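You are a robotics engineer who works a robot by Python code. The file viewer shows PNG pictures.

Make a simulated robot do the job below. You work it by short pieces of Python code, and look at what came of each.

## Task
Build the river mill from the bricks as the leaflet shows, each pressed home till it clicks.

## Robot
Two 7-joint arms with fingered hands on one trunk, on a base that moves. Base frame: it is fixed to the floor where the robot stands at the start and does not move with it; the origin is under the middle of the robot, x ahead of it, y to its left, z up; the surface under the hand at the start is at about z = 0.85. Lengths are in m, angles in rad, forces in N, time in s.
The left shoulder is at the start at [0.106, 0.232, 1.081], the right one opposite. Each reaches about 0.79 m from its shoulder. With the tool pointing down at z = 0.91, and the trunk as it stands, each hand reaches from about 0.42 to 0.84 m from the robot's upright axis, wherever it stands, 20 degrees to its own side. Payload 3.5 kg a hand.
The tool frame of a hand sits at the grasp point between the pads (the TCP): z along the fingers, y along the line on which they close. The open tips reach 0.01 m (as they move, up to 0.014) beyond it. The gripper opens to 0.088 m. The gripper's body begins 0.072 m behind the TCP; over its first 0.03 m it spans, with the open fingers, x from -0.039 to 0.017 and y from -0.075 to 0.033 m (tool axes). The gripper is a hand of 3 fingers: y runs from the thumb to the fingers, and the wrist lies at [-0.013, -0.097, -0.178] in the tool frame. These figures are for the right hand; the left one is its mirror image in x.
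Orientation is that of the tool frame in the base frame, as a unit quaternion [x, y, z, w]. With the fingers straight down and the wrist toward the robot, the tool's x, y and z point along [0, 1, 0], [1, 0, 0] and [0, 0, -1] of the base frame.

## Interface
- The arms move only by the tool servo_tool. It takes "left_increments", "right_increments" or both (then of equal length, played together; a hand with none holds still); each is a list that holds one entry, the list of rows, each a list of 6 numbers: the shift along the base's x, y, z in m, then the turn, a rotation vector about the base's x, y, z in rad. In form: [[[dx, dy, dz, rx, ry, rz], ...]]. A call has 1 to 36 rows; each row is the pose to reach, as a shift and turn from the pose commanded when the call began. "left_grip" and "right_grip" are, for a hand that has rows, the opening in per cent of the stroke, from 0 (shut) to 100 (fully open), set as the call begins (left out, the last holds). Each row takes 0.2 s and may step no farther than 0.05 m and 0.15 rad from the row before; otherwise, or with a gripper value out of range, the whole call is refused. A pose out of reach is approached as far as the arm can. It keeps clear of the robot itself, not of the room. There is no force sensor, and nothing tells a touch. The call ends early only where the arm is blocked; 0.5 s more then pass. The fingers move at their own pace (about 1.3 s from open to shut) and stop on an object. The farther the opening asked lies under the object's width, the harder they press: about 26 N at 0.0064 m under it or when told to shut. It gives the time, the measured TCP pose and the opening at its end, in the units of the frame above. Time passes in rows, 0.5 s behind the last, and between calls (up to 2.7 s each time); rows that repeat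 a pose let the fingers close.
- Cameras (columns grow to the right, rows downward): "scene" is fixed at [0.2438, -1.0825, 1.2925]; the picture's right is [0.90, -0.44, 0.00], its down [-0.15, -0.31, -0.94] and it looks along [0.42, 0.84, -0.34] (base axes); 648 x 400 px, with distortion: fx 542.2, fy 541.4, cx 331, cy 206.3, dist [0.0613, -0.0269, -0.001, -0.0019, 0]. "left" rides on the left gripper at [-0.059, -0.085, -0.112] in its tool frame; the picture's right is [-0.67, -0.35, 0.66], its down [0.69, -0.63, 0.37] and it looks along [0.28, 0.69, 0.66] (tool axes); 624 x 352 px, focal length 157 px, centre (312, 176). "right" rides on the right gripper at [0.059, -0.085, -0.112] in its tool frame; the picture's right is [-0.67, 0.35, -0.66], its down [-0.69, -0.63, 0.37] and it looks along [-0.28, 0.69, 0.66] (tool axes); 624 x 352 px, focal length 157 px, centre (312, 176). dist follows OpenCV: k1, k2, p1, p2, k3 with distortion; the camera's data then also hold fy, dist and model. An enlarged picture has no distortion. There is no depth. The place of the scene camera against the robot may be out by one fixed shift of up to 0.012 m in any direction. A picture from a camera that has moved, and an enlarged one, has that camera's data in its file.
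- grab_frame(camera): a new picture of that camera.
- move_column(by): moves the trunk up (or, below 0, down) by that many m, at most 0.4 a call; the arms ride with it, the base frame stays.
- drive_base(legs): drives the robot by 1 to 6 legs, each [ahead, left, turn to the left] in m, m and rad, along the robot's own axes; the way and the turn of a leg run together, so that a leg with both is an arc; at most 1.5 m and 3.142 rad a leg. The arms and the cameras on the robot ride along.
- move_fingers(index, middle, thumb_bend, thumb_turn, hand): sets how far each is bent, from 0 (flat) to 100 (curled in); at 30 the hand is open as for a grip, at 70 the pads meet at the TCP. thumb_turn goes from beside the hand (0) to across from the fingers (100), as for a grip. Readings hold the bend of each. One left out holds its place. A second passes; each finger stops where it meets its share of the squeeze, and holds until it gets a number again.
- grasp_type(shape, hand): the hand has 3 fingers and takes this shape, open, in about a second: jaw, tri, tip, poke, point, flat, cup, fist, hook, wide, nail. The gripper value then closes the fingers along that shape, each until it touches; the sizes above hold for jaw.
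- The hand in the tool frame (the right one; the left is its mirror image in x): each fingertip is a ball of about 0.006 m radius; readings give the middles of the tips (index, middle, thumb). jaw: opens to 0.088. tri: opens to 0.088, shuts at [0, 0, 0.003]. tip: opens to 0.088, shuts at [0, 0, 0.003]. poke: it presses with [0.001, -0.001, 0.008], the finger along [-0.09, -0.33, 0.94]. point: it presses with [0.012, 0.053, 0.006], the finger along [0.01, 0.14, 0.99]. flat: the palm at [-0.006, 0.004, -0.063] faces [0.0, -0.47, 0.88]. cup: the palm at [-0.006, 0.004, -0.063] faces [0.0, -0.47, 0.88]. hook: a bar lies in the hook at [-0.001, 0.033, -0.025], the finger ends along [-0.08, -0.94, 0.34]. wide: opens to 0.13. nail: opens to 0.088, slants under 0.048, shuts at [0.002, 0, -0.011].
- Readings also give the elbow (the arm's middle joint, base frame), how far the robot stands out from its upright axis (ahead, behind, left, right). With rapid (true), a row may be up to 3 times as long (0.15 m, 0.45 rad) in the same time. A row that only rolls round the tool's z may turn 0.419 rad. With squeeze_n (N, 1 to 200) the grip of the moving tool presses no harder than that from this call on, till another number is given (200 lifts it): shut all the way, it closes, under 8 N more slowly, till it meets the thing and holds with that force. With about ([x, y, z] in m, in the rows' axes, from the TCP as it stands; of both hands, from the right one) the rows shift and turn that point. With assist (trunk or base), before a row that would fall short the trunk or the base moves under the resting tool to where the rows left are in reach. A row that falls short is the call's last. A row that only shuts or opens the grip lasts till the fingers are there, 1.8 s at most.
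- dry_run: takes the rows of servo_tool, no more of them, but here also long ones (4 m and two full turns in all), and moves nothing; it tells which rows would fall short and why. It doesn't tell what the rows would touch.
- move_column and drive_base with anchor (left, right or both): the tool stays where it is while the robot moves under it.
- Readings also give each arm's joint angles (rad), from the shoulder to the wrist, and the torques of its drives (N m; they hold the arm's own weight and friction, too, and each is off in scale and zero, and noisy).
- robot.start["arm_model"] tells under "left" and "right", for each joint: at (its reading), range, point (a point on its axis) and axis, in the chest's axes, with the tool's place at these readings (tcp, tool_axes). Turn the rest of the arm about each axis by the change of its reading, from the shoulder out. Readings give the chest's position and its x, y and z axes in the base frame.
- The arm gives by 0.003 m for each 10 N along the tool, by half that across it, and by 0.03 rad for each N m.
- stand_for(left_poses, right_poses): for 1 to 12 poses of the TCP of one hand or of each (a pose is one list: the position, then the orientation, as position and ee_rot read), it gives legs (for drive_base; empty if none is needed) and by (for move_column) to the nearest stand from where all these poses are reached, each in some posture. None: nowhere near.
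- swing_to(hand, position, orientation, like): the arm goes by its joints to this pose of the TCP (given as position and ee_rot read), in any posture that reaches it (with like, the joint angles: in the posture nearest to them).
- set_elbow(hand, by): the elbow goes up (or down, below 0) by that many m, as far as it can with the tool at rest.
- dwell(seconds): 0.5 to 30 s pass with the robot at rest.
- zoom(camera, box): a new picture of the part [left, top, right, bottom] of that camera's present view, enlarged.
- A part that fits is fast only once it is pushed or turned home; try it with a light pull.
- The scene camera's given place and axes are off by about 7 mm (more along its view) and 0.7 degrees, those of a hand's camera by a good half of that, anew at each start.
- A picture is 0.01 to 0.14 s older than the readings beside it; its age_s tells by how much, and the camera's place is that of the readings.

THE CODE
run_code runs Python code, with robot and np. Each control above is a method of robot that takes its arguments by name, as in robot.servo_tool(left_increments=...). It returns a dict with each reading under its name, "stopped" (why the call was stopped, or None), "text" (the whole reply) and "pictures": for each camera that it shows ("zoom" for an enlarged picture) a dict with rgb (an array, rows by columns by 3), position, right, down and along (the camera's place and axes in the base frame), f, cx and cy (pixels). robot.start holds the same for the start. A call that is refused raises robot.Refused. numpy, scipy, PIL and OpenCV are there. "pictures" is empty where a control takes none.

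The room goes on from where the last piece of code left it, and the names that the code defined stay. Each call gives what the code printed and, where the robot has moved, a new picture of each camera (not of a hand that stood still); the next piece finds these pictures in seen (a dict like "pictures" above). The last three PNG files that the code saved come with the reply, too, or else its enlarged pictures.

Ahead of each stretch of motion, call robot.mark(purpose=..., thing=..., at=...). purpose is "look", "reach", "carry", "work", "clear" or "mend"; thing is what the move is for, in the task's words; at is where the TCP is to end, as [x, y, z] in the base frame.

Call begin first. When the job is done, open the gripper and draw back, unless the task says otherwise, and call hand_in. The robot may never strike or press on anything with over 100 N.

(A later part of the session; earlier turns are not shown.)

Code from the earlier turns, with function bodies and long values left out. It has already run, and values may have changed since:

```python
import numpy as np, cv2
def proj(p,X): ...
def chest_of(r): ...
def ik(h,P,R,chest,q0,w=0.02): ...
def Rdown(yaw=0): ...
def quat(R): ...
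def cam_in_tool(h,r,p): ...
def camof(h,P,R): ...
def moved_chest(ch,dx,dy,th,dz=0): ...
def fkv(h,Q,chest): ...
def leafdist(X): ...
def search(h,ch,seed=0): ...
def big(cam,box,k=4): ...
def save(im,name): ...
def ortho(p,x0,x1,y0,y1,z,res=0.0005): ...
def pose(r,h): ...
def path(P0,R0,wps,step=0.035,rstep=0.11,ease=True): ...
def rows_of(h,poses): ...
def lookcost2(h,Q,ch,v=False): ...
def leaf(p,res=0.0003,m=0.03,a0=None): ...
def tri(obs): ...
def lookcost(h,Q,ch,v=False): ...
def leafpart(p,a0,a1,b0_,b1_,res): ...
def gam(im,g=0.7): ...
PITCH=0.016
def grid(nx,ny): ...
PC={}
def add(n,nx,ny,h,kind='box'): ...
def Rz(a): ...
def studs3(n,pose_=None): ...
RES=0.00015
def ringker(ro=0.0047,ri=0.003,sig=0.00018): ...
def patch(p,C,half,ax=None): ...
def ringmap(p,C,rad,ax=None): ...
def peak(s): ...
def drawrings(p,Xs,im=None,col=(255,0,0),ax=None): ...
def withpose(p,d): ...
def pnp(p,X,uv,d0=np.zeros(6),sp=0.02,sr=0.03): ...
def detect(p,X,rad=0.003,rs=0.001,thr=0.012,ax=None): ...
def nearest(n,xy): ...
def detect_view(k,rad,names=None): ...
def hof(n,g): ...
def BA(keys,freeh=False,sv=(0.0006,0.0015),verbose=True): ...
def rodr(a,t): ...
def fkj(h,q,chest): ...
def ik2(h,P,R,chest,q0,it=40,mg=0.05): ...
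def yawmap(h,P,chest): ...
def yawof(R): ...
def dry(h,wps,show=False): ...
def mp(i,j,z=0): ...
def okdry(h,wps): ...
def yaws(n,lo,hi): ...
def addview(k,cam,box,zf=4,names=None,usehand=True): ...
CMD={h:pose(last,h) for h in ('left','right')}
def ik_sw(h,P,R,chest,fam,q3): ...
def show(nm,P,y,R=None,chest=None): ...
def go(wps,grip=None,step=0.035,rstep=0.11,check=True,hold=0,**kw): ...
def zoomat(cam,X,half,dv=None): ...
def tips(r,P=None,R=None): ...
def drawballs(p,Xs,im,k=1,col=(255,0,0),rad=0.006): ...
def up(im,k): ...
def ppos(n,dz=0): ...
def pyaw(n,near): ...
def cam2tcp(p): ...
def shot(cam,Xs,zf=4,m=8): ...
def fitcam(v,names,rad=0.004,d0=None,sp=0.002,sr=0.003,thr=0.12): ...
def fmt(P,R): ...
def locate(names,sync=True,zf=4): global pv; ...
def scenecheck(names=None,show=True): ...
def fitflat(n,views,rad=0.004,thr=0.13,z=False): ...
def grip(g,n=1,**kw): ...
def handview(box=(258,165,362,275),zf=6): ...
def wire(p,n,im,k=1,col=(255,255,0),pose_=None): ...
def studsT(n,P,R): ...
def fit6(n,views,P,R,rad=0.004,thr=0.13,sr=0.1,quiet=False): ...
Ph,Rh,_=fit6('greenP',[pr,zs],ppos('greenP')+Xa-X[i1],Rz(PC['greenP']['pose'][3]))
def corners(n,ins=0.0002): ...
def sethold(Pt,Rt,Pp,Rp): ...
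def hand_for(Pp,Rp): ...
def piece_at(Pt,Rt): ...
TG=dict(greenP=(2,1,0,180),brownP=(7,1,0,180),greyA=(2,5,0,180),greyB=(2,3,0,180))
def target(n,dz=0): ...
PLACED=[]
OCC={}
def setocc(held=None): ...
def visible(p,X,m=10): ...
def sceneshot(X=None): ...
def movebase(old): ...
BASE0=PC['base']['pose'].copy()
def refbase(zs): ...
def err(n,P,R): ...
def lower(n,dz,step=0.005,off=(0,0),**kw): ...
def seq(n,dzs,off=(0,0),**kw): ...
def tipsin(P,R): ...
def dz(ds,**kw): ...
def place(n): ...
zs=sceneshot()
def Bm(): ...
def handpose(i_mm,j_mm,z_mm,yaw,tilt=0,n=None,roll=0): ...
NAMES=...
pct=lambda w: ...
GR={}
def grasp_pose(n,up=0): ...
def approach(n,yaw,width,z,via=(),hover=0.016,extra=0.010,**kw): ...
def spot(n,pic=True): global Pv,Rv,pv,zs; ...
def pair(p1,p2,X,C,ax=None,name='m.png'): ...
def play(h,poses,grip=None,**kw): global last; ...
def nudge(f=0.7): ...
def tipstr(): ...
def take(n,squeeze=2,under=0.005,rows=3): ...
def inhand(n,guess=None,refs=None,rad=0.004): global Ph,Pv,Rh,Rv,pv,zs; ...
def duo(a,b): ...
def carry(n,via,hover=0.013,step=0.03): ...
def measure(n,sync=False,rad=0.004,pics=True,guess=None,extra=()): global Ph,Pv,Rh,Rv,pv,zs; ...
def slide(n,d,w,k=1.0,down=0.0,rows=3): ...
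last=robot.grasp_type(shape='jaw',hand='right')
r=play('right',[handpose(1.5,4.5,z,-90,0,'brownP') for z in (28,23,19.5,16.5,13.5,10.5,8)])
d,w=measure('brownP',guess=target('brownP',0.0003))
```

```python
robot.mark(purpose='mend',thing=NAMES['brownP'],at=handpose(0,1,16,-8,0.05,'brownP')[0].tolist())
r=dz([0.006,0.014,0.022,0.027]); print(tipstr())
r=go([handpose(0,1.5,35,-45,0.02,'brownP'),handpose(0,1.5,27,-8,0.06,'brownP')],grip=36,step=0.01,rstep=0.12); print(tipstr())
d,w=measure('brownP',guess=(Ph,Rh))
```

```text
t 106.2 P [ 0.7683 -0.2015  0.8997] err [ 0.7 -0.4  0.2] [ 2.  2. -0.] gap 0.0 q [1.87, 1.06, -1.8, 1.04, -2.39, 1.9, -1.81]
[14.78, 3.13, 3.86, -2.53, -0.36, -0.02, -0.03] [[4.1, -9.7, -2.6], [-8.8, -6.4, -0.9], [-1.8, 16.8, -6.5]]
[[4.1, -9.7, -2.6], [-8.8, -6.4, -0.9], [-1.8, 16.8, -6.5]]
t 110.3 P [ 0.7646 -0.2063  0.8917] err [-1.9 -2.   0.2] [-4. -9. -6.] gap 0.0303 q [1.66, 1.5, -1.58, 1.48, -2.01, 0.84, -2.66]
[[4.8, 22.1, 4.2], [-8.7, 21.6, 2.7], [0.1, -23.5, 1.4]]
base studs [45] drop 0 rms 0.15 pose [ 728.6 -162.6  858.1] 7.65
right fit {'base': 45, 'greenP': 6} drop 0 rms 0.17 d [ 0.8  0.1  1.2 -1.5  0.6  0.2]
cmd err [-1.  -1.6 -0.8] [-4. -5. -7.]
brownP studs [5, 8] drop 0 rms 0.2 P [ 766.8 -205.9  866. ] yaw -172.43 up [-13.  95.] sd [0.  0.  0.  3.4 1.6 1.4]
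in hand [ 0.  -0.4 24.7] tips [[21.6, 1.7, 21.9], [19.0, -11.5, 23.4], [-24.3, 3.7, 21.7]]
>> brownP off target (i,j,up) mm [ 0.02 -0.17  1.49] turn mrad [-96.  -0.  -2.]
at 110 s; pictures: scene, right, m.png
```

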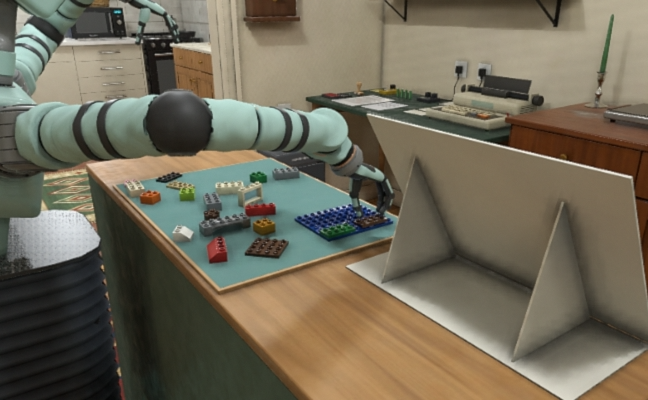

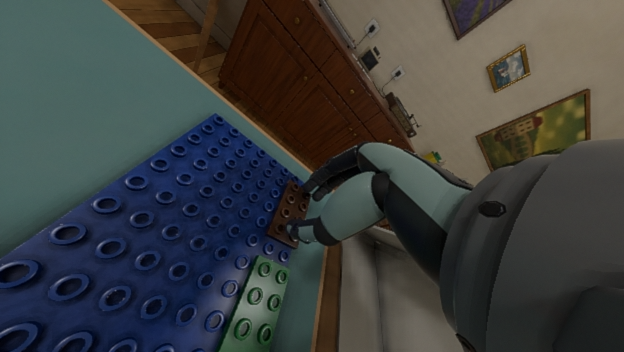

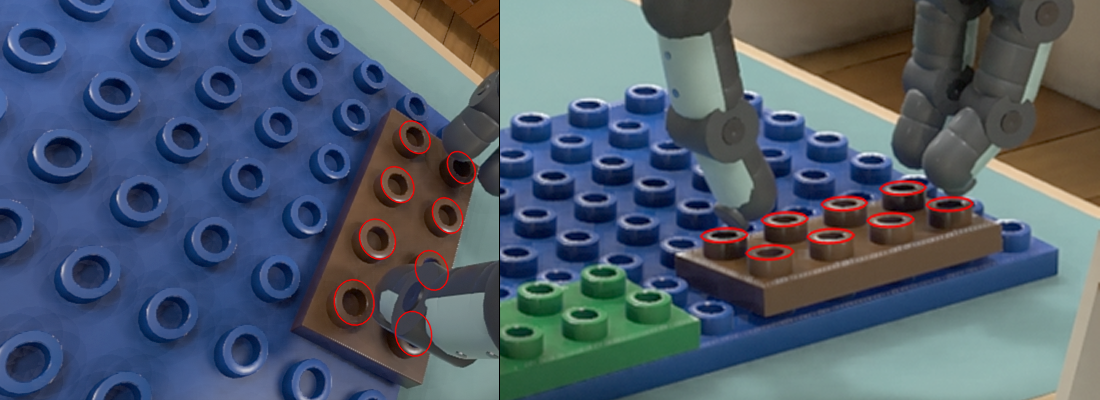

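```python
robot.mark(purpose='work',thing=NAMES['brownP'],at=handpose(0,1.5,16,-8,0.06,'brownP')[0].tolist())
r=play('right',[handpose(1,2.5,z,-8,0.06,'brownP') for z in (23.5,20.5,17.5,14.5,11.5,8.5)]); print(tipstr(),r['right_joint torques'])
d,w=measure('brownP',guess=target('brownP',0.0002))
```

```text
t 111.9 P [ 0.7652 -0.2022  0.8827] err [-2.2  0.9  9.7] [-2. -2. -6.] gap 0.0321 q [1.64, 1.48, -1.58, 1.46, -2.01, 0.83, -2.65]
[[4.8, 22.1, 4.2], [-8.7, 21.6, 2.7], [0.1, -23.5, 1.4]] [1.28, 1.2, -1.0, 0.03, 0.19, 0.72, -0.09]
base studs [46] drop 0 rms 0.15 pose [ 728.6 -162.6  858.1] 7.65
right fit {'base': 46, 'greenP': 6} drop 0 rms 0.17 d [-0.2 -0.4 -1.  -0.2 -0.3  0.5]
cmd err [-1.6  1.3  9.9] [-3. -1. -7.]
brownP studs [3, 5] drop 0 rms 0.11 P [ 766.8 -205.8  864.5] yaw -172.26 up [-1.  1.] sd [0.  0.1 0.  4.1 3.1 2.4]
in hand [-3.9 -0.  18.5] tips [[22.3, 5.6, 15.6], [19.7, -7.7, 17.1], [-23.6, 7.6, 15.6]]
>> brownP off target (i,j,up) mm [ 0.06 -0.07 -0.04] turn mrad [-1. -1.  1.]
at 112 s; pictures: scene, right, m.png
```

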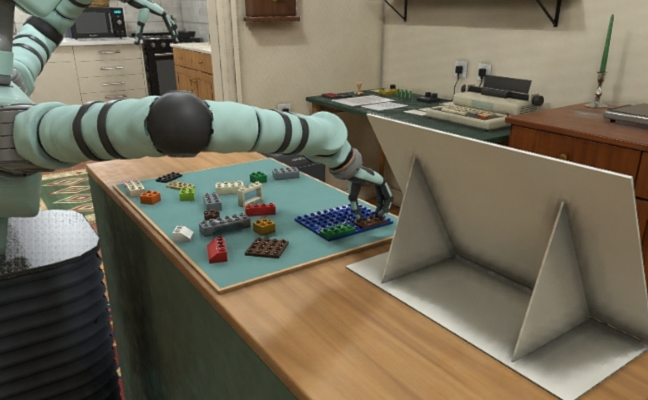

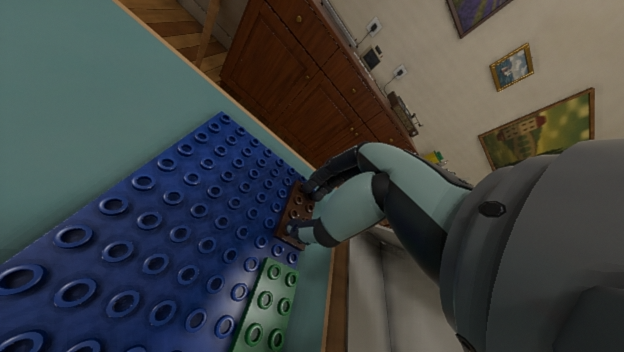

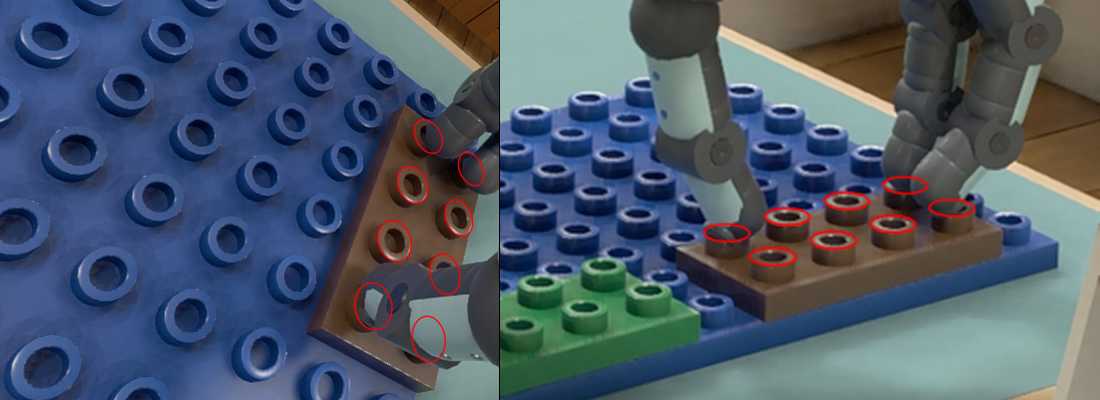

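```python
def liftoff(n,h=0.028):
    robot.mark(purpose='clear',thing=NAMES[n],at=(CMD['right'][0]+[0,0,h]).tolist())
    P0,R0=CMD['right']; play('right',[(P0+[0,0,d],R0) for d in (0.005,0.012,0.02,h)])
    d,w=measure(n,guess=target(n),pics=False); ok=abs(d[2])<0.0002 and np.abs(w).max()<0.012
    if ok: place(n); print(n,'HOME')
    else: print('NOT HOME'); pair(pv,zs,studsT(n,Ph,Rh),Ph+[0,0,0.008],Rh)
    return ok
if liftoff('brownP'):
    nudge(0.5); Pn,Rn=CMD['right']
    r=approach('greyA',-8,0.064,0.016,via=[(Pn+[0,0.03,0.025],-3)],hover=0.022,extra=0.011)
    if r: spot('greyA')
```

```text
t 113.0 P [ 0.7665 -0.2039  0.9012] err [-0.9 -0.8  0.2] [-3. -8. -6.] gap 0.0328 q [1.68, 1.5, -1.57, 1.48, -2.01, 0.87, -2.68]
base studs [51] drop 0 rms 0.19 pose [ 728.6 -162.6  858.1] 7.65
right fit {'base': 47, 'greenP': 6} drop 0 rms 0.17 d [ 0.4 -0.8 -0.2 -1.   0.1 -0.5]
cmd err [-1.6 -1.1  0.2] [-4. -5. -7.]
brownP studs [7, 8] drop 0 rms 0.16 P [ 766.8 -205.8  864.5] yaw -172.23 up [0. 0.] sd [0.  0.  0.  3.2 1.4 1.2]
in hand [-1.4 -1.3 36.7] tips [[22.7, 4.2, 35.3], [19.7, -10.4, 35.4], [-23.9, 5.2, 33.8]]
>> brownP off target (i,j,up) mm [ 0.07 -0.06 -0.03] turn mrad [-0.  0.  1.]
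brownP HOME
t 116.8 P [0.7363 0.1753 0.8965] err [0.7 1.8 0.4] [ 2.  4. -0.] gap 0.0743 q [1.95, 0.63, -1.63, 1.31, -2.37, 1.47, -2.07]
right fit {'green': 4, 'greyA': 7} drop 0 rms 0.17 d [ 0.7 -1.   0.9 -1.3  0.1  0.3]
greyA studs [7, 8] drop 0 rms 0.09 pose [735.5 172.5 858.1] 171.89
hand P [735.7 174.2 896.2] yaw -8.25 tilt mrad [1.1 3.7] | cmd err [0.  0.7 0.1] [ 1.  4. -3.]
tips vs piece (tool x,y,-up) [[5.8, 43.0, -33.7], [-7.9, 42.6, -35.2], [1.6, -44.4, -35.7]]
at 117 s; pictures: scene, right, m.png
```

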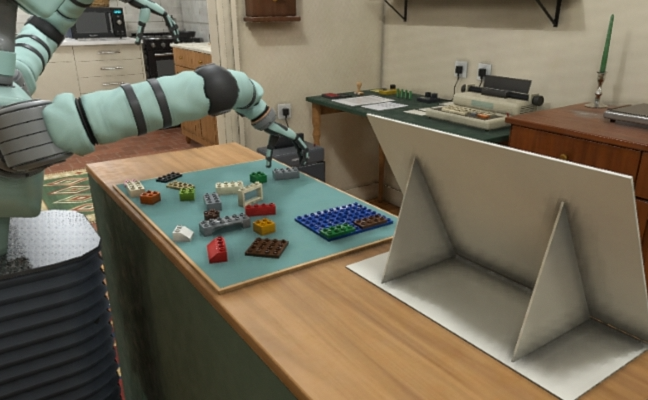

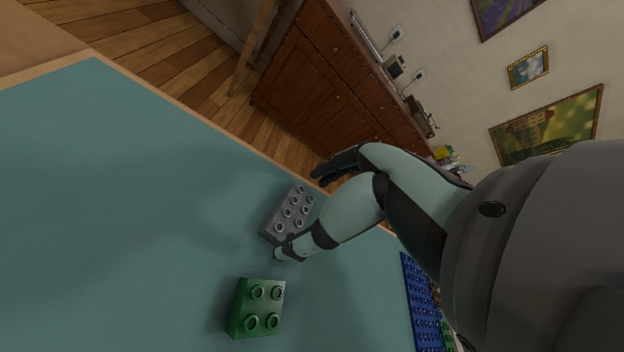

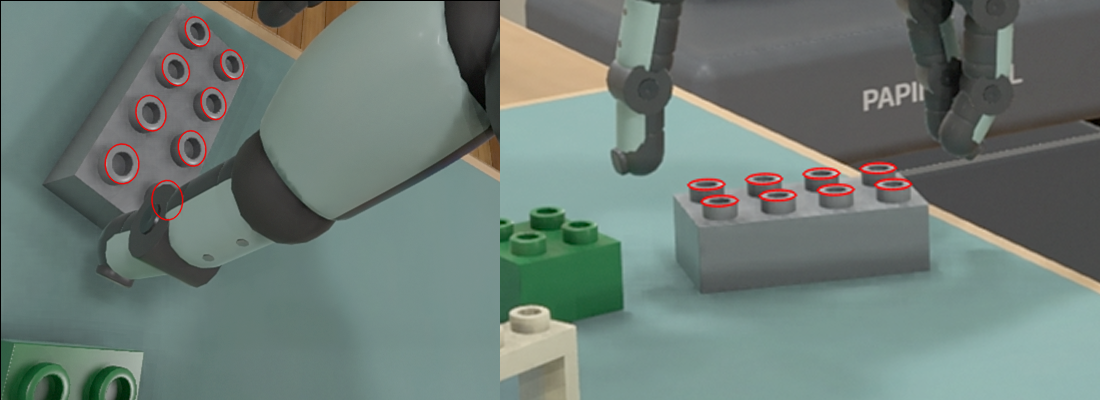

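```python
def lift(n,hs=(0.004,0.011,0.02)):
    Pt,Rt=pose(last,'right'); sethold(Pt,Rt,ppos(n),Rz(PC[n]['pose'][3]))
    robot.mark(purpose='carry',thing=NAMES[n],at=hand_for(*target(n))[0].tolist())
    P0,R0=CMD['right']; play('right',[(P0+[0,0,d],R0) for d in hs]); return inhand(n)
nudge(0.5); r=take('greyA',squeeze=6,under=0.008)
if r: lift('greyA')
```

```text
t 117.9 P [0.7375 0.1723 0.8733] err [ 1.9 -1.2 -0.8] [ 2.  4. -0.] gap 0.0743 q [1.91, 0.62, -1.64, 1.3, -2.4, 1.44, -2.03]
t 119.4 P [0.7365 0.1727 0.8736] err [ 0.9 -0.8 -0.5] [ 0.  3. -0.] gap 0.0567 q [1.92, 0.62, -1.64, 1.3, -2.4, 1.44, -2.03]
tips [[4.7, 33.7, 4.4], [-8.8, 34.5, 2.7], [-0.4, -34.1, 3.0]]
t 120.5 P [0.7375 0.1733 0.8933] err [ 1.9 -0.2 -0.8] [ 2.  4. -0.] gap 0.0558 q [1.95, 0.63, -1.64, 1.31, -2.37, 1.46, -2.06]
right fit {'green': 4} drop 0 rms 0.1 d [-0.5 -0.3  0.2 -0.2  0.8  1.1]
greyA studs [7, 8] drop 0 rms 0.28 P [736.4 171.9 877.6] yaw 173.99 up [ 4. -5.] sd [0.  0.1 0.  3.6 1.8 1.4]
in hand [-0.7  0.1 16.3] tips in piece [[-31.9, -4.0, 12.2], [-33.5, 9.8, 12.4], [34.7, -2.1, 12.7]] cmd err [ 0.8 -0.9 -0.3]
at 120 s; pictures: scene, right, m.png
```

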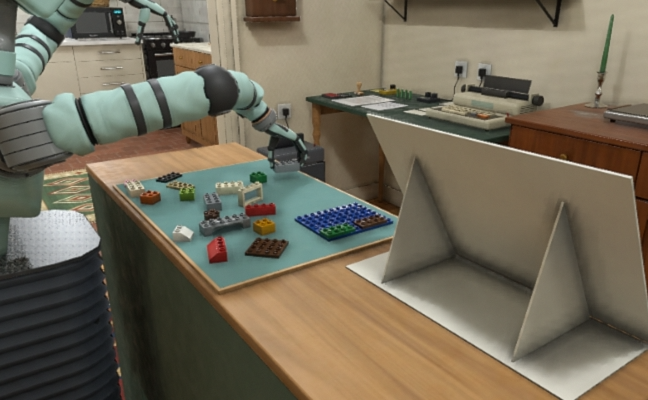

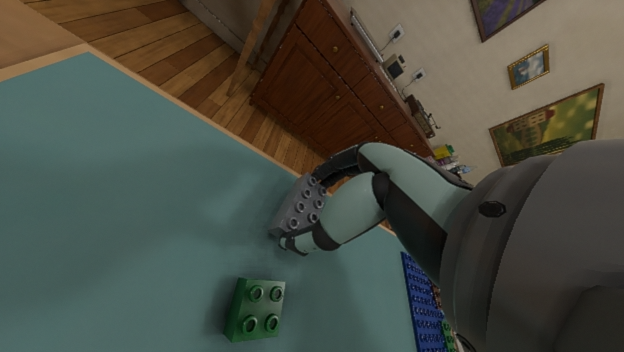

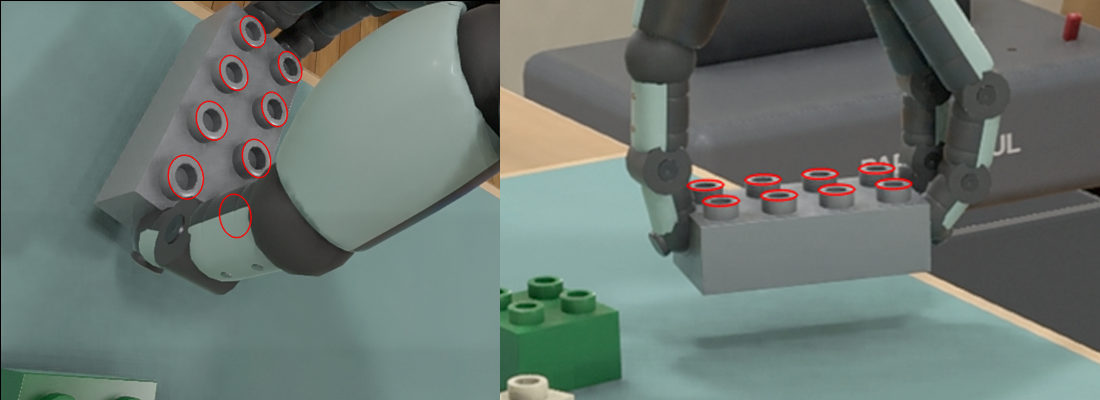

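```python
Pn,Rn=CMD['right']
r=carry('greyA',[(Pn+[-0.004,-0.035,0.022],Rn)],hover=0.011)
if r: d,w=measure('greyA')
```

```text
t 124.1 P [ 0.6802 -0.1536  0.8908] err [ 1.5 -1.2 -1. ] [ 4. -3. -2.] gap 0.0549 q [1.73, 1.65, -1.63, 1.89, -2.14, 0.94, -2.51]
base studs [35] drop 0 rms 0.18 pose [ 728.6 -162.6  858.1] 7.69
right fit {'base': 28, 'greenP': 3} drop 0 rms 0.12 d [ 0.3 -0.6 -0.9  2.6 -0.2  0.7]
cmd err [ 1.2 -1.4 -1.5] [ 2. -3. -3.]
greyA studs [7, 7] drop 0 rms 0.15 P [ 679.8 -154.1  874.4] yaw -172.85 up [ 1. -8.] sd [0.  0.1 0.  3.  1.5 1.1]
in hand [-0.4 -0.2 16. ] tips [[32.9, 3.5, 12.0], [32.6, -10.3, 11.8], [-34.9, 1.8, 13.6]]
>> greyA off target (i,j,up) mm [ 0.77 -1.19  9.85] turn mrad [  8.  -0. -10.]
at 124 s; pictures: scene, right, m.png
```

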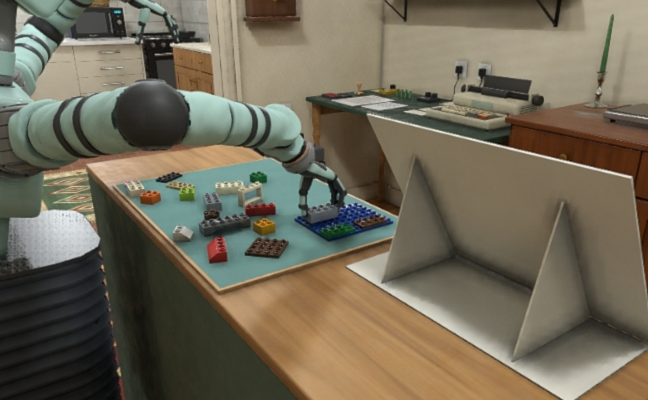

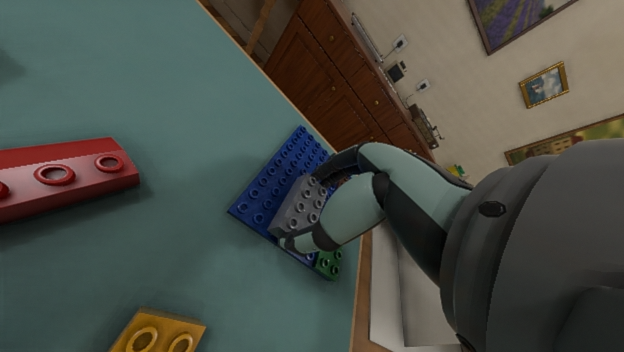

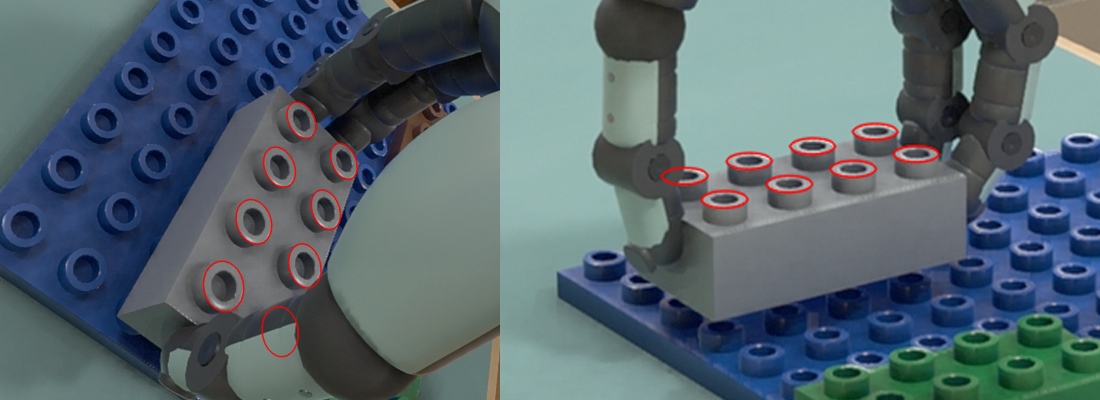

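```python
import io,contextlib
def qmeasure(n,**kw):
    f=io.StringIO()
    with contextlib.redirect_stdout(f): out=measure(n,**kw)
    L=f.getvalue().split('\n')
    keep=[l for l in L if l.startswith(('>>','cmd err','in hand','BASE')) or 'NOT' in l]
    keep+=[l[:l.index(' P ')] for l in L if l.startswith(n+' studs')]
    print(' | '.join(keep)); return out
def miss(n,d,w): return np.linalg.norm(d[:2])+abs(w[2])*PC[n]['nx']*PITCH/2*0.7
def settle(n,first=0.5,h=0.0055,tol=0.0008,tries=3,**kw):
    nudge(first); lower(n,h); d,w=qmeasure(n,**kw)
    for k in range(tries):
        if miss(n,d,w)<tol: break
        nudge(0.8); play('right',[hand_for(*target(n,h))]); d,w=qmeasure(n,**kw)
    return d,w
def insert(n,dzs=(0.0042,0.003,0.0018,0.0006),**kw):
    P0,R0=CMD['right']; z0=(Ph-target(n)[0])[2]
    play('right',[(P0+[0,0,z-z0],R0) for z in dzs]); return qmeasure(n,**kw)
d,w=settle('greyA')
if miss('greyA',d,w)<0.001: d,w=insert('greyA')
```

```text
t 125.5 P [ 0.6793 -0.1532  0.8855] err [ 0.4 -0.6 -0.5] [1. 0. 8.] gap 0.0549 q [1.72, 1.65, -1.64, 1.89, -2.14, 0.92, -2.52]
cmd err [ 0.7 -0.7 -0.4] [1. 2. 6.] | in hand [-0.3 -0.2 16. ] tips [[32.9, 4.0, 11.8], [32.8, -9.8, 11.7], [-34.9, 1.3, 13.7]] | >> greyA off target (i,j,up) mm [ 0.52 -0.69  5.16] turn mrad [2. 2. 7.] | greyA studs [7, 7] drop 0 rms 0.14
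t 126.0 P [ 0.679 -0.153  0.887] err [ 0.  -0.4  1. ] [-2. -7.  0.] gap 0.0549 q [1.72, 1.66, -1.63, 1.91, -2.17, 0.93, -2.49]
cmd err [-0.9 -0.3  0.5] [-1. -7. -1.] | in hand [-0.4 -0.1 16. ] tips [[32.7, 3.9, 12.2], [32.6, -9.9, 12.1], [-35.1, 1.7, 13.4]] | >> greyA off target (i,j,up) mm [-0.76 -0.31  5.95] turn mrad [-3. -7. -1.] | greyA studs [7, 7] drop 0 rms 0.21
t 126.5 P [ 0.6774 -0.1517  0.8856] err [-1.5  0.8 -0.4] [-5.  2.  0.] gap 0.0549 q [1.73, 1.65, -1.64, 1.9, -2.16, 0.94, -2.51]
cmd err [-0.4  0.1 -0.2] [-4.  3. -1.] | in hand [-0.3 -0.2 16. ] tips [[32.9, 3.8, 11.8], [32.7, -10.0, 11.7], [-34.9, 1.7, 13.7]] | >> greyA off target (i,j,up) mm [-0.46  0.21  5.32] turn mrad [-2.  3. -1.] | greyA studs [7, 7] drop 0 rms 0.15
t 127.8 P [ 0.6791 -0.1515  0.8822] err [0.2 1.  0.9] [-5.  2.  1.] gap 0.054 q [1.72, 1.64, -1.64, 1.9, -2.17, 0.93, -2.49]
BASE MOVED [ 0.6 -0.   0.  -2.3] | cmd err [0.4 0.4 1. ] [-5.  1. -1.] | in hand [-0.8 -0.  14.5] tips [[33.4, 4.9, 11.8], [33.8, -9.3, 11.5], [-35.1, 2.0, 12.2]] | >> greyA off target (i,j,up) mm [-0.08 -0.04  3.35] turn mrad [15. 10. -1.] | greyA studs [7, 7] drop 0 rms 0.11
at 128 s; pictures: scene, right, m.png
```

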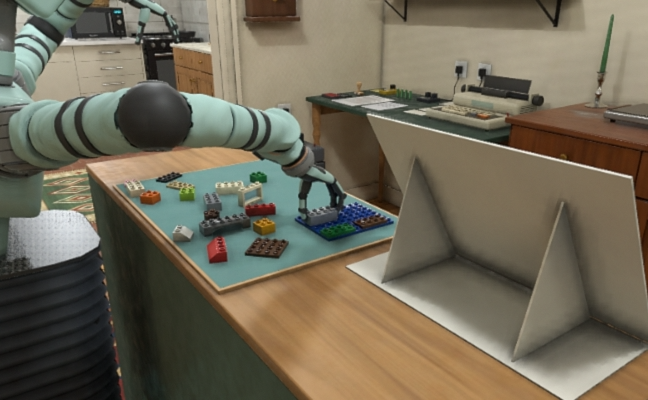

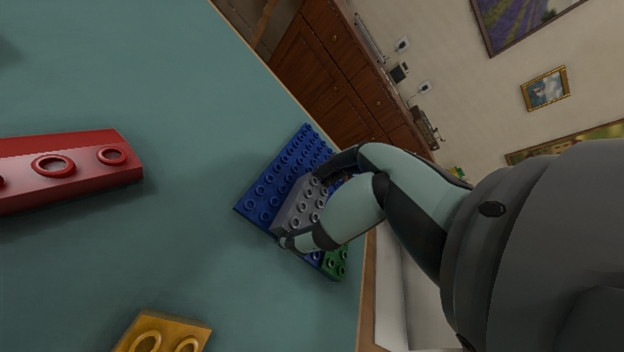

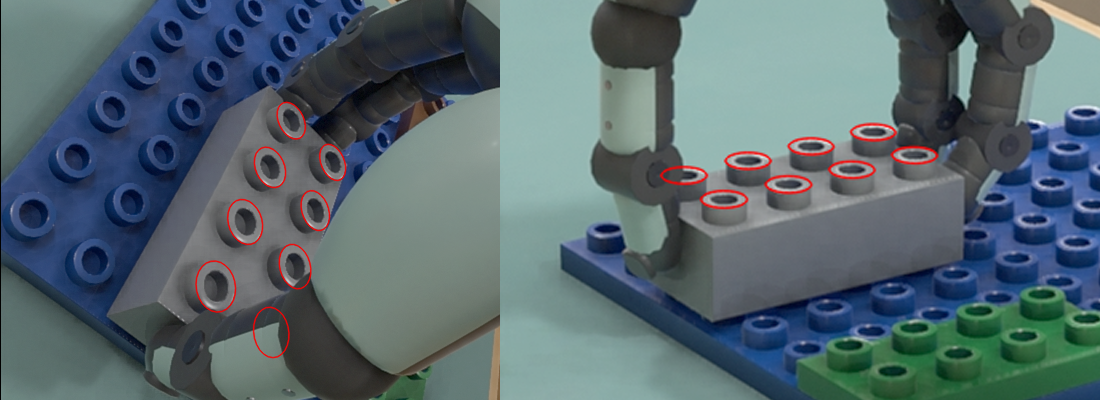

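```python
def release(n,top=None,extra=0.009):
    top=PC[n]['h'] if top is None else top
    robot.mark(purpose='work',thing=NAMES[n],at=handpose(0,0,top*1000+12,0,0,n)[0].tolist())
    P0,R0=CMD['right']; H=(target(n)[0][2]+top+0.023)-P0[2]
    return play('right',[(P0,R0),(P0+[0,0,0.001],R0)]+[(P0+[0,0,H*t],R0) for t in (0.2,0.5,0.8,1)],pct(GR[n]['width']+extra),squeeze_n=200)
def press(n,yaw=-8,opening=38,di=1,dj=2.5,tilt=0.06,depth=8.5,top=None,wait=3,roll=0):
    top=(PC[n]['h'] if top is None else top)*1000; P0,R0=CMD['right']
    H=handpose(di,dj,top+21.5,yaw,tilt,n,roll); ps=path(P0,R0,[H],0.01,0.1,ease=False); ps+=[H]*max(0,wait-len(ps))
    zs_=np.arange(top+18,top+12-depth,-3.0).tolist()+[top+12-depth]
    ps+=[handpose(di,dj,z,yaw,tilt,n,roll) for z in zs_]
    r=play('right',ps,opening); print('torque q1',r['right_joint torques'][0])
    return qmeasure(n,guess=target(n,0.0002))
release('greyA'); d,w=press('greyA')
```

```text
t 129.9 P [ 0.6775 -0.1512  0.9086] err [-1.4  1.3  1.9] [-2.  3.  0.] gap 0.069 q [1.76, 1.66, -1.61, 1.9, -2.12, 0.99, -2.57]
t 132.2 P [ 0.6792 -0.1488  0.8952] err [-1.   1.6  8. ] [0. 9. 2.] gap 0.0307 q [1.72, 1.65, -1.61, 1.94, -2.3, 1.0, -2.33]
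torque q1 3.57
cmd err [-1.6  1.6  8. ] [ 1. 10. -0.] | in hand [-4.1 -0.5 30.4] tips [[19.4, 6.5, 27.7], [19.7, -7.1, 28.0], [-16.3, 6.4, 28.9]] | >> greyA off target (i,j,up) mm [0.03 0.14 0.32] turn mrad [-6. -8.  4.] | greyA studs [2, 5] drop 0 rms 0.21
at 132 s; pictures: scene, right, m.png
```

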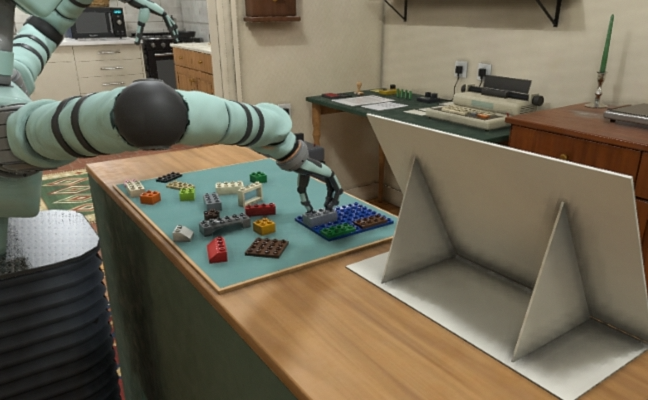

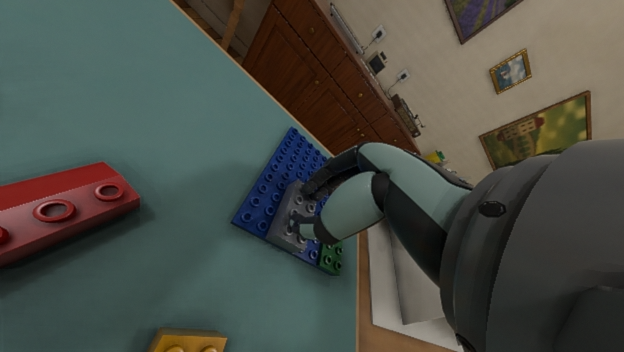

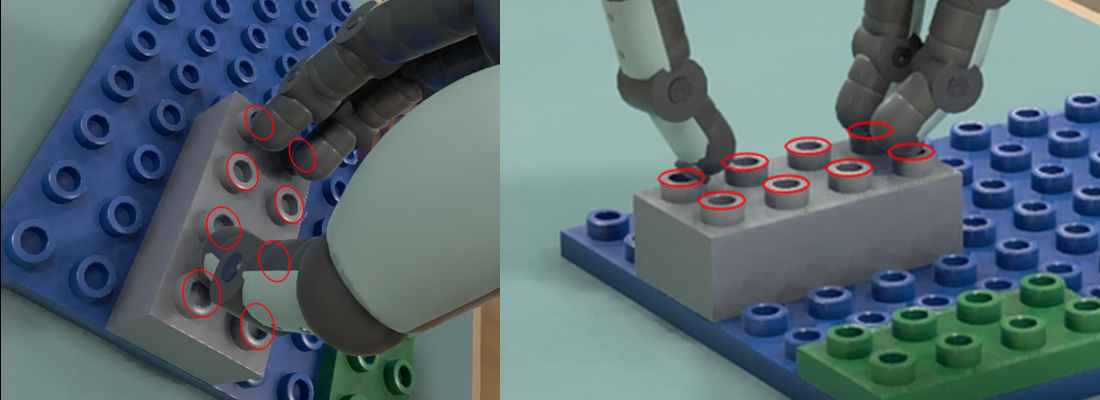

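```python
def more(n,mm=3.5):
    P0,R0=CMD['right']; r=play('right',[(P0-[0,0,mm/2000],R0),(P0-[0,0,mm/1000],R0)]); print('torque q1',r['right_joint torques'][0]); return qmeasure(n,guess=target(n,0.0001))
_lo=liftoff
def liftoff(n,h=0.028):
    robot.mark(purpose='clear',thing=NAMES[n],at=(CMD['right'][0]+[0,0,h]).tolist())
    P0,R0=CMD['right']; play('right',[(P0+[0,0,d],R0) for d in (0.005,0.012,0.02,h)])
    d,w=qmeasure(n,guess=target(n),pics=False); ok=abs(d[2])<0.00017 and np.abs(w).max()<0.012
    if ok: place(n); print(n,'HOME')
    else: print('NOT HOME'); pair(pv,zs,studsT(n,Ph,Rh),Ph+[0,0,0.008],Rh)
    return ok
d,w=more('greyA')
if d[2]<0.00015: liftoff('greyA',0.03)
```

```text
t 133.1 P [ 0.6791 -0.1496  0.8936] err [-1.1  0.8  9.9] [3. 1. 2.] gap 0.0291 q [1.71, 1.65, -1.61, 1.94, -2.31, 0.99, -2.31]
torque q1 1.19
cmd err [-0.9  1.   9.4] [3. 1. 1.] | in hand [-3.6 -1.5 28.5] tips [[16.9, 6.8, 27.2], [17.8, -7.5, 27.9], [-15.4, 5.2, 27.1]] | >> greyA off target (i,j,up) mm [-0.03  0.02  0.02] turn mrad [4. 1. 2.] | greyA studs [3, 5] drop 0 rms 0.14
t 134.4 P [ 0.6808 -0.1488  0.9139] err [0.6 1.6 0.2] [-1.  8.  2.] gap 0.0378 q [1.75, 1.67, -1.58, 1.95, -2.26, 1.05, -2.38]
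Traceback (most recent call last):
  File "code104", line 5, in qmeasure
    with contextlib.redirect_stdout(f): out=measure(n,**kw)
                                            ~~~~~~~^^^^^^^^
  File "code91", line 8, in measure
    zs=sceneshot(); refbase(zs)
                    ~~~~~~~^^^^
  File "code52", line 31, in refbase
    fitflat('base',[zs],rad=0.003)
    ~~~~~~~^^^^^^^^^^^^^^^^^^^^^^^
  File "code37", line 11, in fitflat
    e_=np.linalg.norm(er(x),axis=1); keep=e_<max(1.0,2.5*np.median(e_))
numpy.exceptions.AxisError: axis 1 is out of bounds for array of dimension 1
at 134 s; pictures: scene, right, m.png
```

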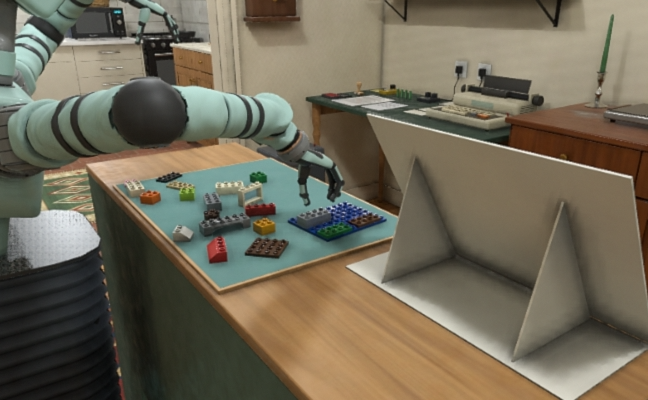

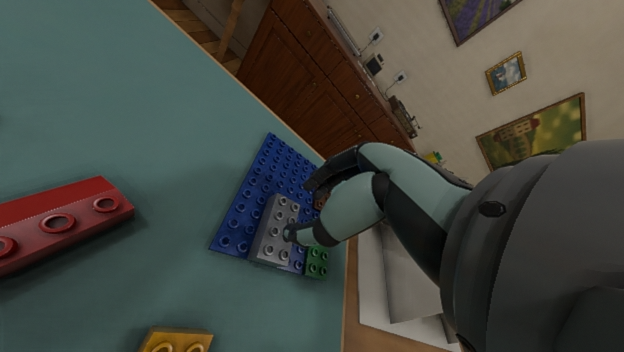

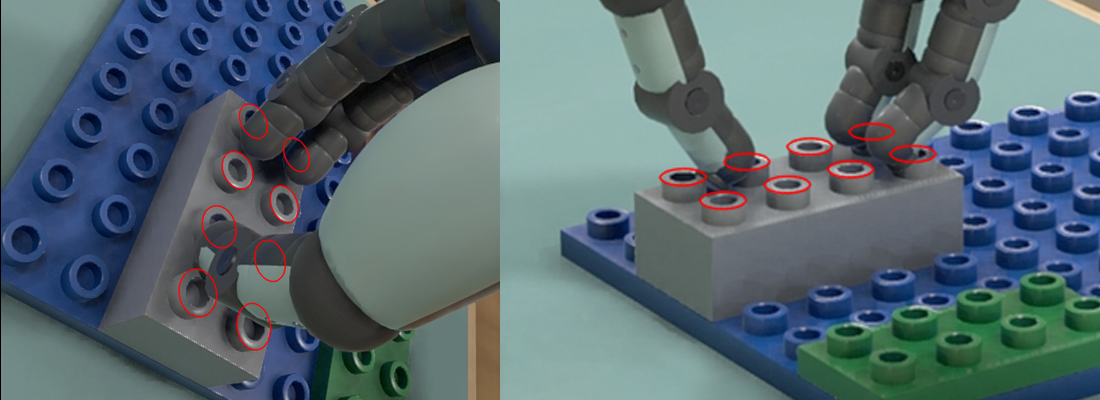

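```python
def findbase(zs,rng=0.022):
    old=PC['base']['pose'].copy(); pts=[]
    for n in ['base']+PLACED:
        X=studs3(n); pts.append(X[visible(zs,X,2)])
    X=np.vstack(pts); hs=np.unique(X[:,2].round(4)); C=np.r_[old[:2],0]; maps={}
    for h in hs:
        m=ringmap(zs,C+[0,0,h],0.125); maps[h]=cv2.dilate(m.clip(0,0.25),np.ones((7,7)))
    k=maps[hs[0]].shape[0]//2; g=np.arange(-rng,rng,0.0007); SX,SY=np.meshgrid(g,g); best=(-1,)
    for da in np.radians(np.arange(-9,9.1,0.6)):
        Y=(X-C)@Rz(da).T; sc=np.zeros(SX.shape)
        for y in Y: sc+=maps[np.round(y[2],4)][np.clip(((y[1]+SY)/RES).round().astype(int)+k,0,2*k),np.clip(((y[0]+SX)/RES).round().astype(int)+k,0,2*k)]
        i=np.unravel_index(sc.argmax(),sc.shape)
        if sc[i]>best[0]: best=(sc[i],SX[i],SY[i],da)
    PC['base']['pose']=old+[best[1],best[2],0,best[3]]; movebase(old); print('BASE search',np.round(best[0]/len(X),3),(np.array(best[1:])*1000).round(1))
def refbase(zs):
    old=PC['base']['pose'].copy(); X=studs3('base'); nv=visible(zs,X).sum()
    got=len([1 for i,uv,s in detect(zs,X,0.002,rs=0.0006) if s>0.14])
    if got<0.55*nv:
        held=[k for k in OCC if k not in PLACED and np.linalg.norm(OCC[k][0][:2]-old[:2])<0.1]
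        findbase(zs); old=PC['base']['pose'].copy()
        for k in PLACED:
            if k in OCC: OCC[k]=(PC[k]['pose'][:3],Rz(PC[k]['pose'][3]))
    fitflat('base',[zs],rad=0.002); d=PC['base']['pose']-old
    if got>=0.55*nv and np.linalg.norm(d[:2])<0.0003 and abs(d[3])<0.003: PC['base']['pose']=old
    else: print('BASE MOVED',(d*1000).round(1)); movebase(old)
def qmeasure(n,home=None,**kw):
    f=io.StringIO()
    try:
        with contextlib.redirect_stdout(f):
            if home is not None:
                setocc((n,)+target(n,home)); refbase(sceneshot()); kw['guess']=target(n,home)
            out=measure(n,**kw)
    except Exception:
        print(f.getvalue()); raise
    L=f.getvalue().split('\n')
    keep=[l for l in L if l.startswith(('>>','cmd err','in hand','BASE')) or 'NOT' in l]
    keep+=[l[:l.index(' P ')] for l in L if l.startswith(n+' studs')]
    print(' | '.join(keep)); return out
place('greyA'); d,w=qmeasure('greyA',home=0)
print(PC['base']['pose'],BASE0); save(drawrings(zs,np.vstack([studs3(k) for k in ['base']+PLACED])),'m.png')
```

```text
BASE search 0.193 [-11.5   7.4 115.2] | BASE MOVED [-0.3 -0.4  0.   0.1] | cmd err [0.6 0.2 0.1] [ 1.  7. -2.] | in hand [ -1.8 -16.4  48.5] tips [[37.4, -2.6, 46.8], [34.5, -15.9, 46.5], [-12.1, 5.2, 44.1]] | >> greyA off target (i,j,up) mm [-0.   -0.05  0.02] turn mrad [-0.  1. -0.] | greyA studs [7, 8] drop 0 rms 0.11
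[ 0.71738583 -0.15551474  0.85813154  0.24751802] [ 0.72817963 -0.16289106  0.85813149  0.14014254]
at 134 s; pictures: m.png
```

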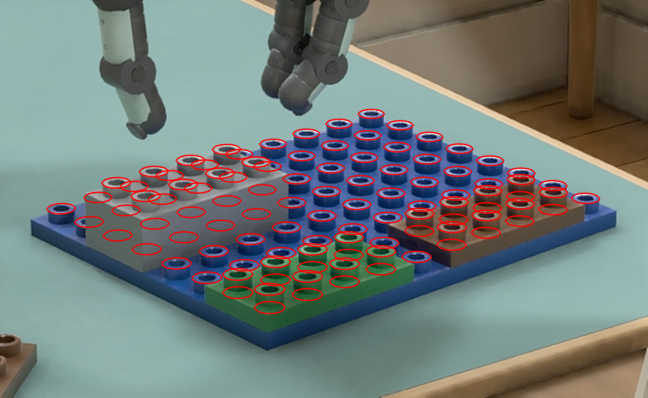

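```python
def liftoff(n,h=0.028):
    robot.mark(purpose='clear',thing=NAMES[n],at=(CMD['right'][0]+[0,0,h]).tolist())
    t=np.array(last['right_fingertips']); sep=t[:2,1].mean()-t[2,1]-0.0123
    P0,R0=CMD['right']; play('right',[(P0+[0,0,d],R0) for d in (0.005,0.010,0.016,0.023,h)],max(4,pct(sep-0.001)))
    d,w=qmeasure(n,home=0,pics=False); ok=abs(d[2])<0.00017 and np.abs(w).max()<0.012
    if ok: place(n); print(n,'HOME')
    else: print('NOT HOME'); pair(pv,zs,studsT(n,Ph,Rh),Ph+[0,0,0.008],Rh)
    return ok
def more(n,mm=3.5):
    P0,R0=CMD['right']; r=play('right',[(P0-[0,0,mm/2000],R0),(P0-[0,0,mm/1000],R0)]); print('torque q1',r['right_joint torques'][0]); return qmeasure(n,home=0.0001)
by=np.degrees(PC['base']['pose'][3])
print([okdry('right',[(ppos('greyB',0.05),-97),(ppos('greyB',0.016),-97),(mp(i,j,z+0.04),by),(mp(i,j,z),by)]) for i,j,z in ((2,3,0.016),(1,1,0.005),(2,5,0.05))])
Pn,Rn=CMD['right']
r=approach('greyB',-97,0.064,0.016,via=[(Pn+[-0.02,0.02,0.02],-10),([0.57,-0.02,0.94],-70)],hover=0.022,extra=0.011)
if r: spot('greyB')
```

```text
['ok', 'x', 'ok']
t 138.5 P [0.513  0.0449 0.8984] err [ 0.3 -2.8  2.3] [4. 2. 0.] gap 0.0757 q [2.0, 0.85, -1.64, 1.96, -2.22, 2.44, -0.79]
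right fit {'creamB': 7, 'lime': 4, 'window': 4, 'arch': 9, 'redA': 4, 'greyB': 7} drop 1 rms 0.33 d [ 0.  -0.7 -0.3 -0.6  2.4  0.5]
greyB studs [7, 0] drop 0 rms 0.08 pose [511.7  47.8 858.1] -96.79
hand P [513.   45.8 898.4] yaw -96.86 tilt mrad [ 4.  -0.8] | cmd err [ 0.2 -1.8  2.3] [ 4. -1. -2.]
tips vs piece (tool x,y,-up) [[6.3, 44.8, -36.2], [-7.4, 45.6, -36.1], [2.4, -43.0, -37.7]]
at 138 s; pictures: scene, right, m.png
```

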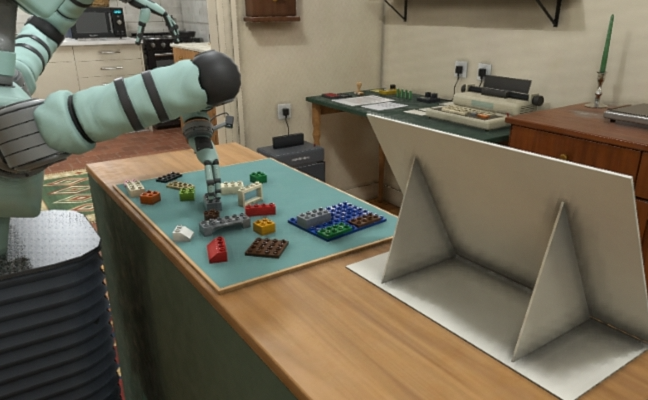

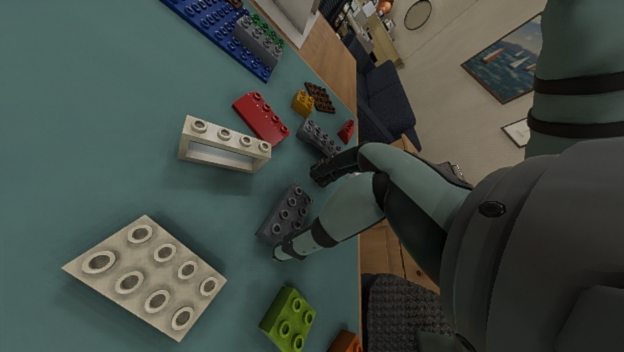

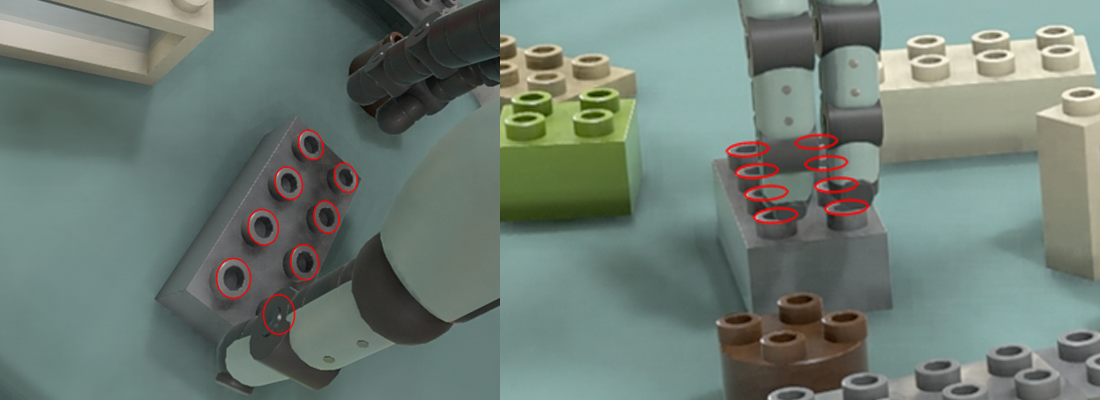

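```python
TG['greyB']=(2,3,0,0)
nudge(0.6); r=take('greyB',squeeze=6,under=0.006)
if r and lift('greyB')>=3:
    Pn,Rn=CMD['right']; H=hand_for(*target('greyB',0.028))
    r=go([(Pn+[0.005,-0.01,0.03],Rn),([0.60,-0.09,0.935],-35),(H[0]+[-0.01,0,0.012],H[1]),(H[0]-Bm()[:,1]*0.002,H[1])],step=0.03,rstep=0.10)
    if r: d,w=qmeasure('greyB')
```

```text
t 139.9 P [0.5125 0.049  0.8731] err [-0.2  1.3 -1. ] [ 6. -0.  2.] gap 0.0757 q [1.94, 0.82, -1.64, 1.94, -2.24, 2.4, -0.74]
t 142.0 P [0.5124 0.0494 0.8731] err [-0.3  1.7 -1. ] [ 6. -0.  2.] gap 0.0554 q [1.94, 0.82, -1.64, 1.94, -2.24, 2.4, -0.74]
tips [[5.5, 33.7, 3.2], [-9.5, 34.1, 2.6], [0.5, -34.1, 3.5]]
t 143.1 P [0.5117 0.0478 0.8937] err [-1.   0.1 -0.4] [ 6. -0.  2.] gap 0.0562 q [2.0, 0.83, -1.64, 1.95, -2.21, 2.42, -0.77]
right fit {'creamB': 8, 'lime': 4, 'window': 4, 'arch': 9, 'redA': 4} drop 0 rms 0.31 d [-0.1  0.5  0.5 -0.8  0.6 -0.8]
greyB studs [7, 0] drop 0 rms 0.08 P [511.5  50.7 879.7] yaw -97.05 up [  0. -10.] sd [0.3 0.3 0.3 4.1 4.8 1.9]
in hand [-0.8  0.  14.5] tips in piece [[34.4, 6.0, 11.4], [33.3, -8.0, 11.9], [-34.2, 1.1, 10.8]] cmd err [-0.5  2.9  0.1]
t 148.8 P [ 0.6768 -0.1827  0.9068] err [ 1.8  1.3 -0.2] [-2.  2.  1.] gap 0.056 q [1.95, 1.73, -1.88, 1.82, -1.81, 0.79, -2.9]
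cmd err [ 1.3  0.6 -0. ] [-1.  2. -1.] | in hand [-1.4  0.4 15.1] tips [[34.1, 6.6, 12.0], [32.9, -7.4, 12.5], [-35.3, 1.2, 11.9]] | >> greyB off target (i,j,up) mm [ 1.72 -2.27 27.36] turn mrad [-25.  -0.  -3.] | greyB studs [7, 7] drop 0 rms 0.2
at 149 s; pictures: scene, right, m.png
```

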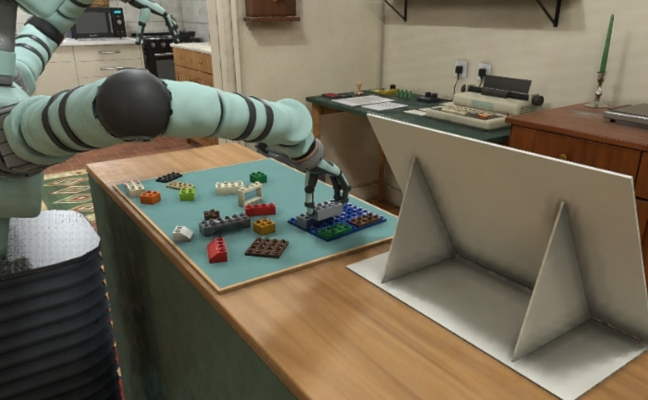

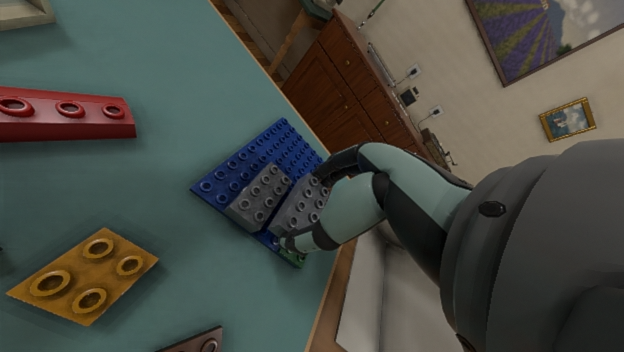

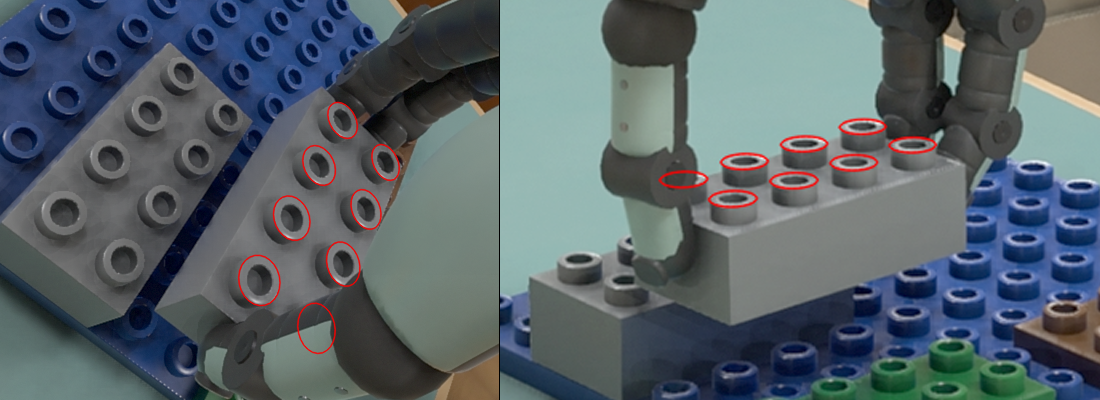

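```python
def offp(n,dz,oi=0,oj=0):
    P,R=target(n,dz); return hand_for(P+Bm()@np.array([oi,oj,0]),R)
nudge(0.5)
r=go([offp('greyB',0.023,0,-0.0018),offp('greyB',0.015,0,-0.0015),offp('greyB',0.0078,0,0.0)],step=0.005,rstep=0.03)
if r: d,w=qmeasure('greyB')
```

```text
t 150.0 P [ 0.673  -0.1813  0.8879] err [-1.1  0.6  0.4] [-3. -0. -3.] gap 0.056 q [1.9, 1.72, -1.88, 1.83, -1.81, 0.72, -2.85]
cmd err [-0.5  0.4 -0.8] [-1. -2. -3.] | in hand [-1.5  0.3 15. ] tips [[34.1, 6.4, 12.1], [33.0, -7.6, 12.2], [-35.2, 1.1, 11.7]] | >> greyB off target (i,j,up) mm [-0.48  0.38  7.05] turn mrad [-0.  0. -1.] | greyB studs [7, 7] drop 0 rms 0.12
at 150 s; pictures: scene, right, m.png
```

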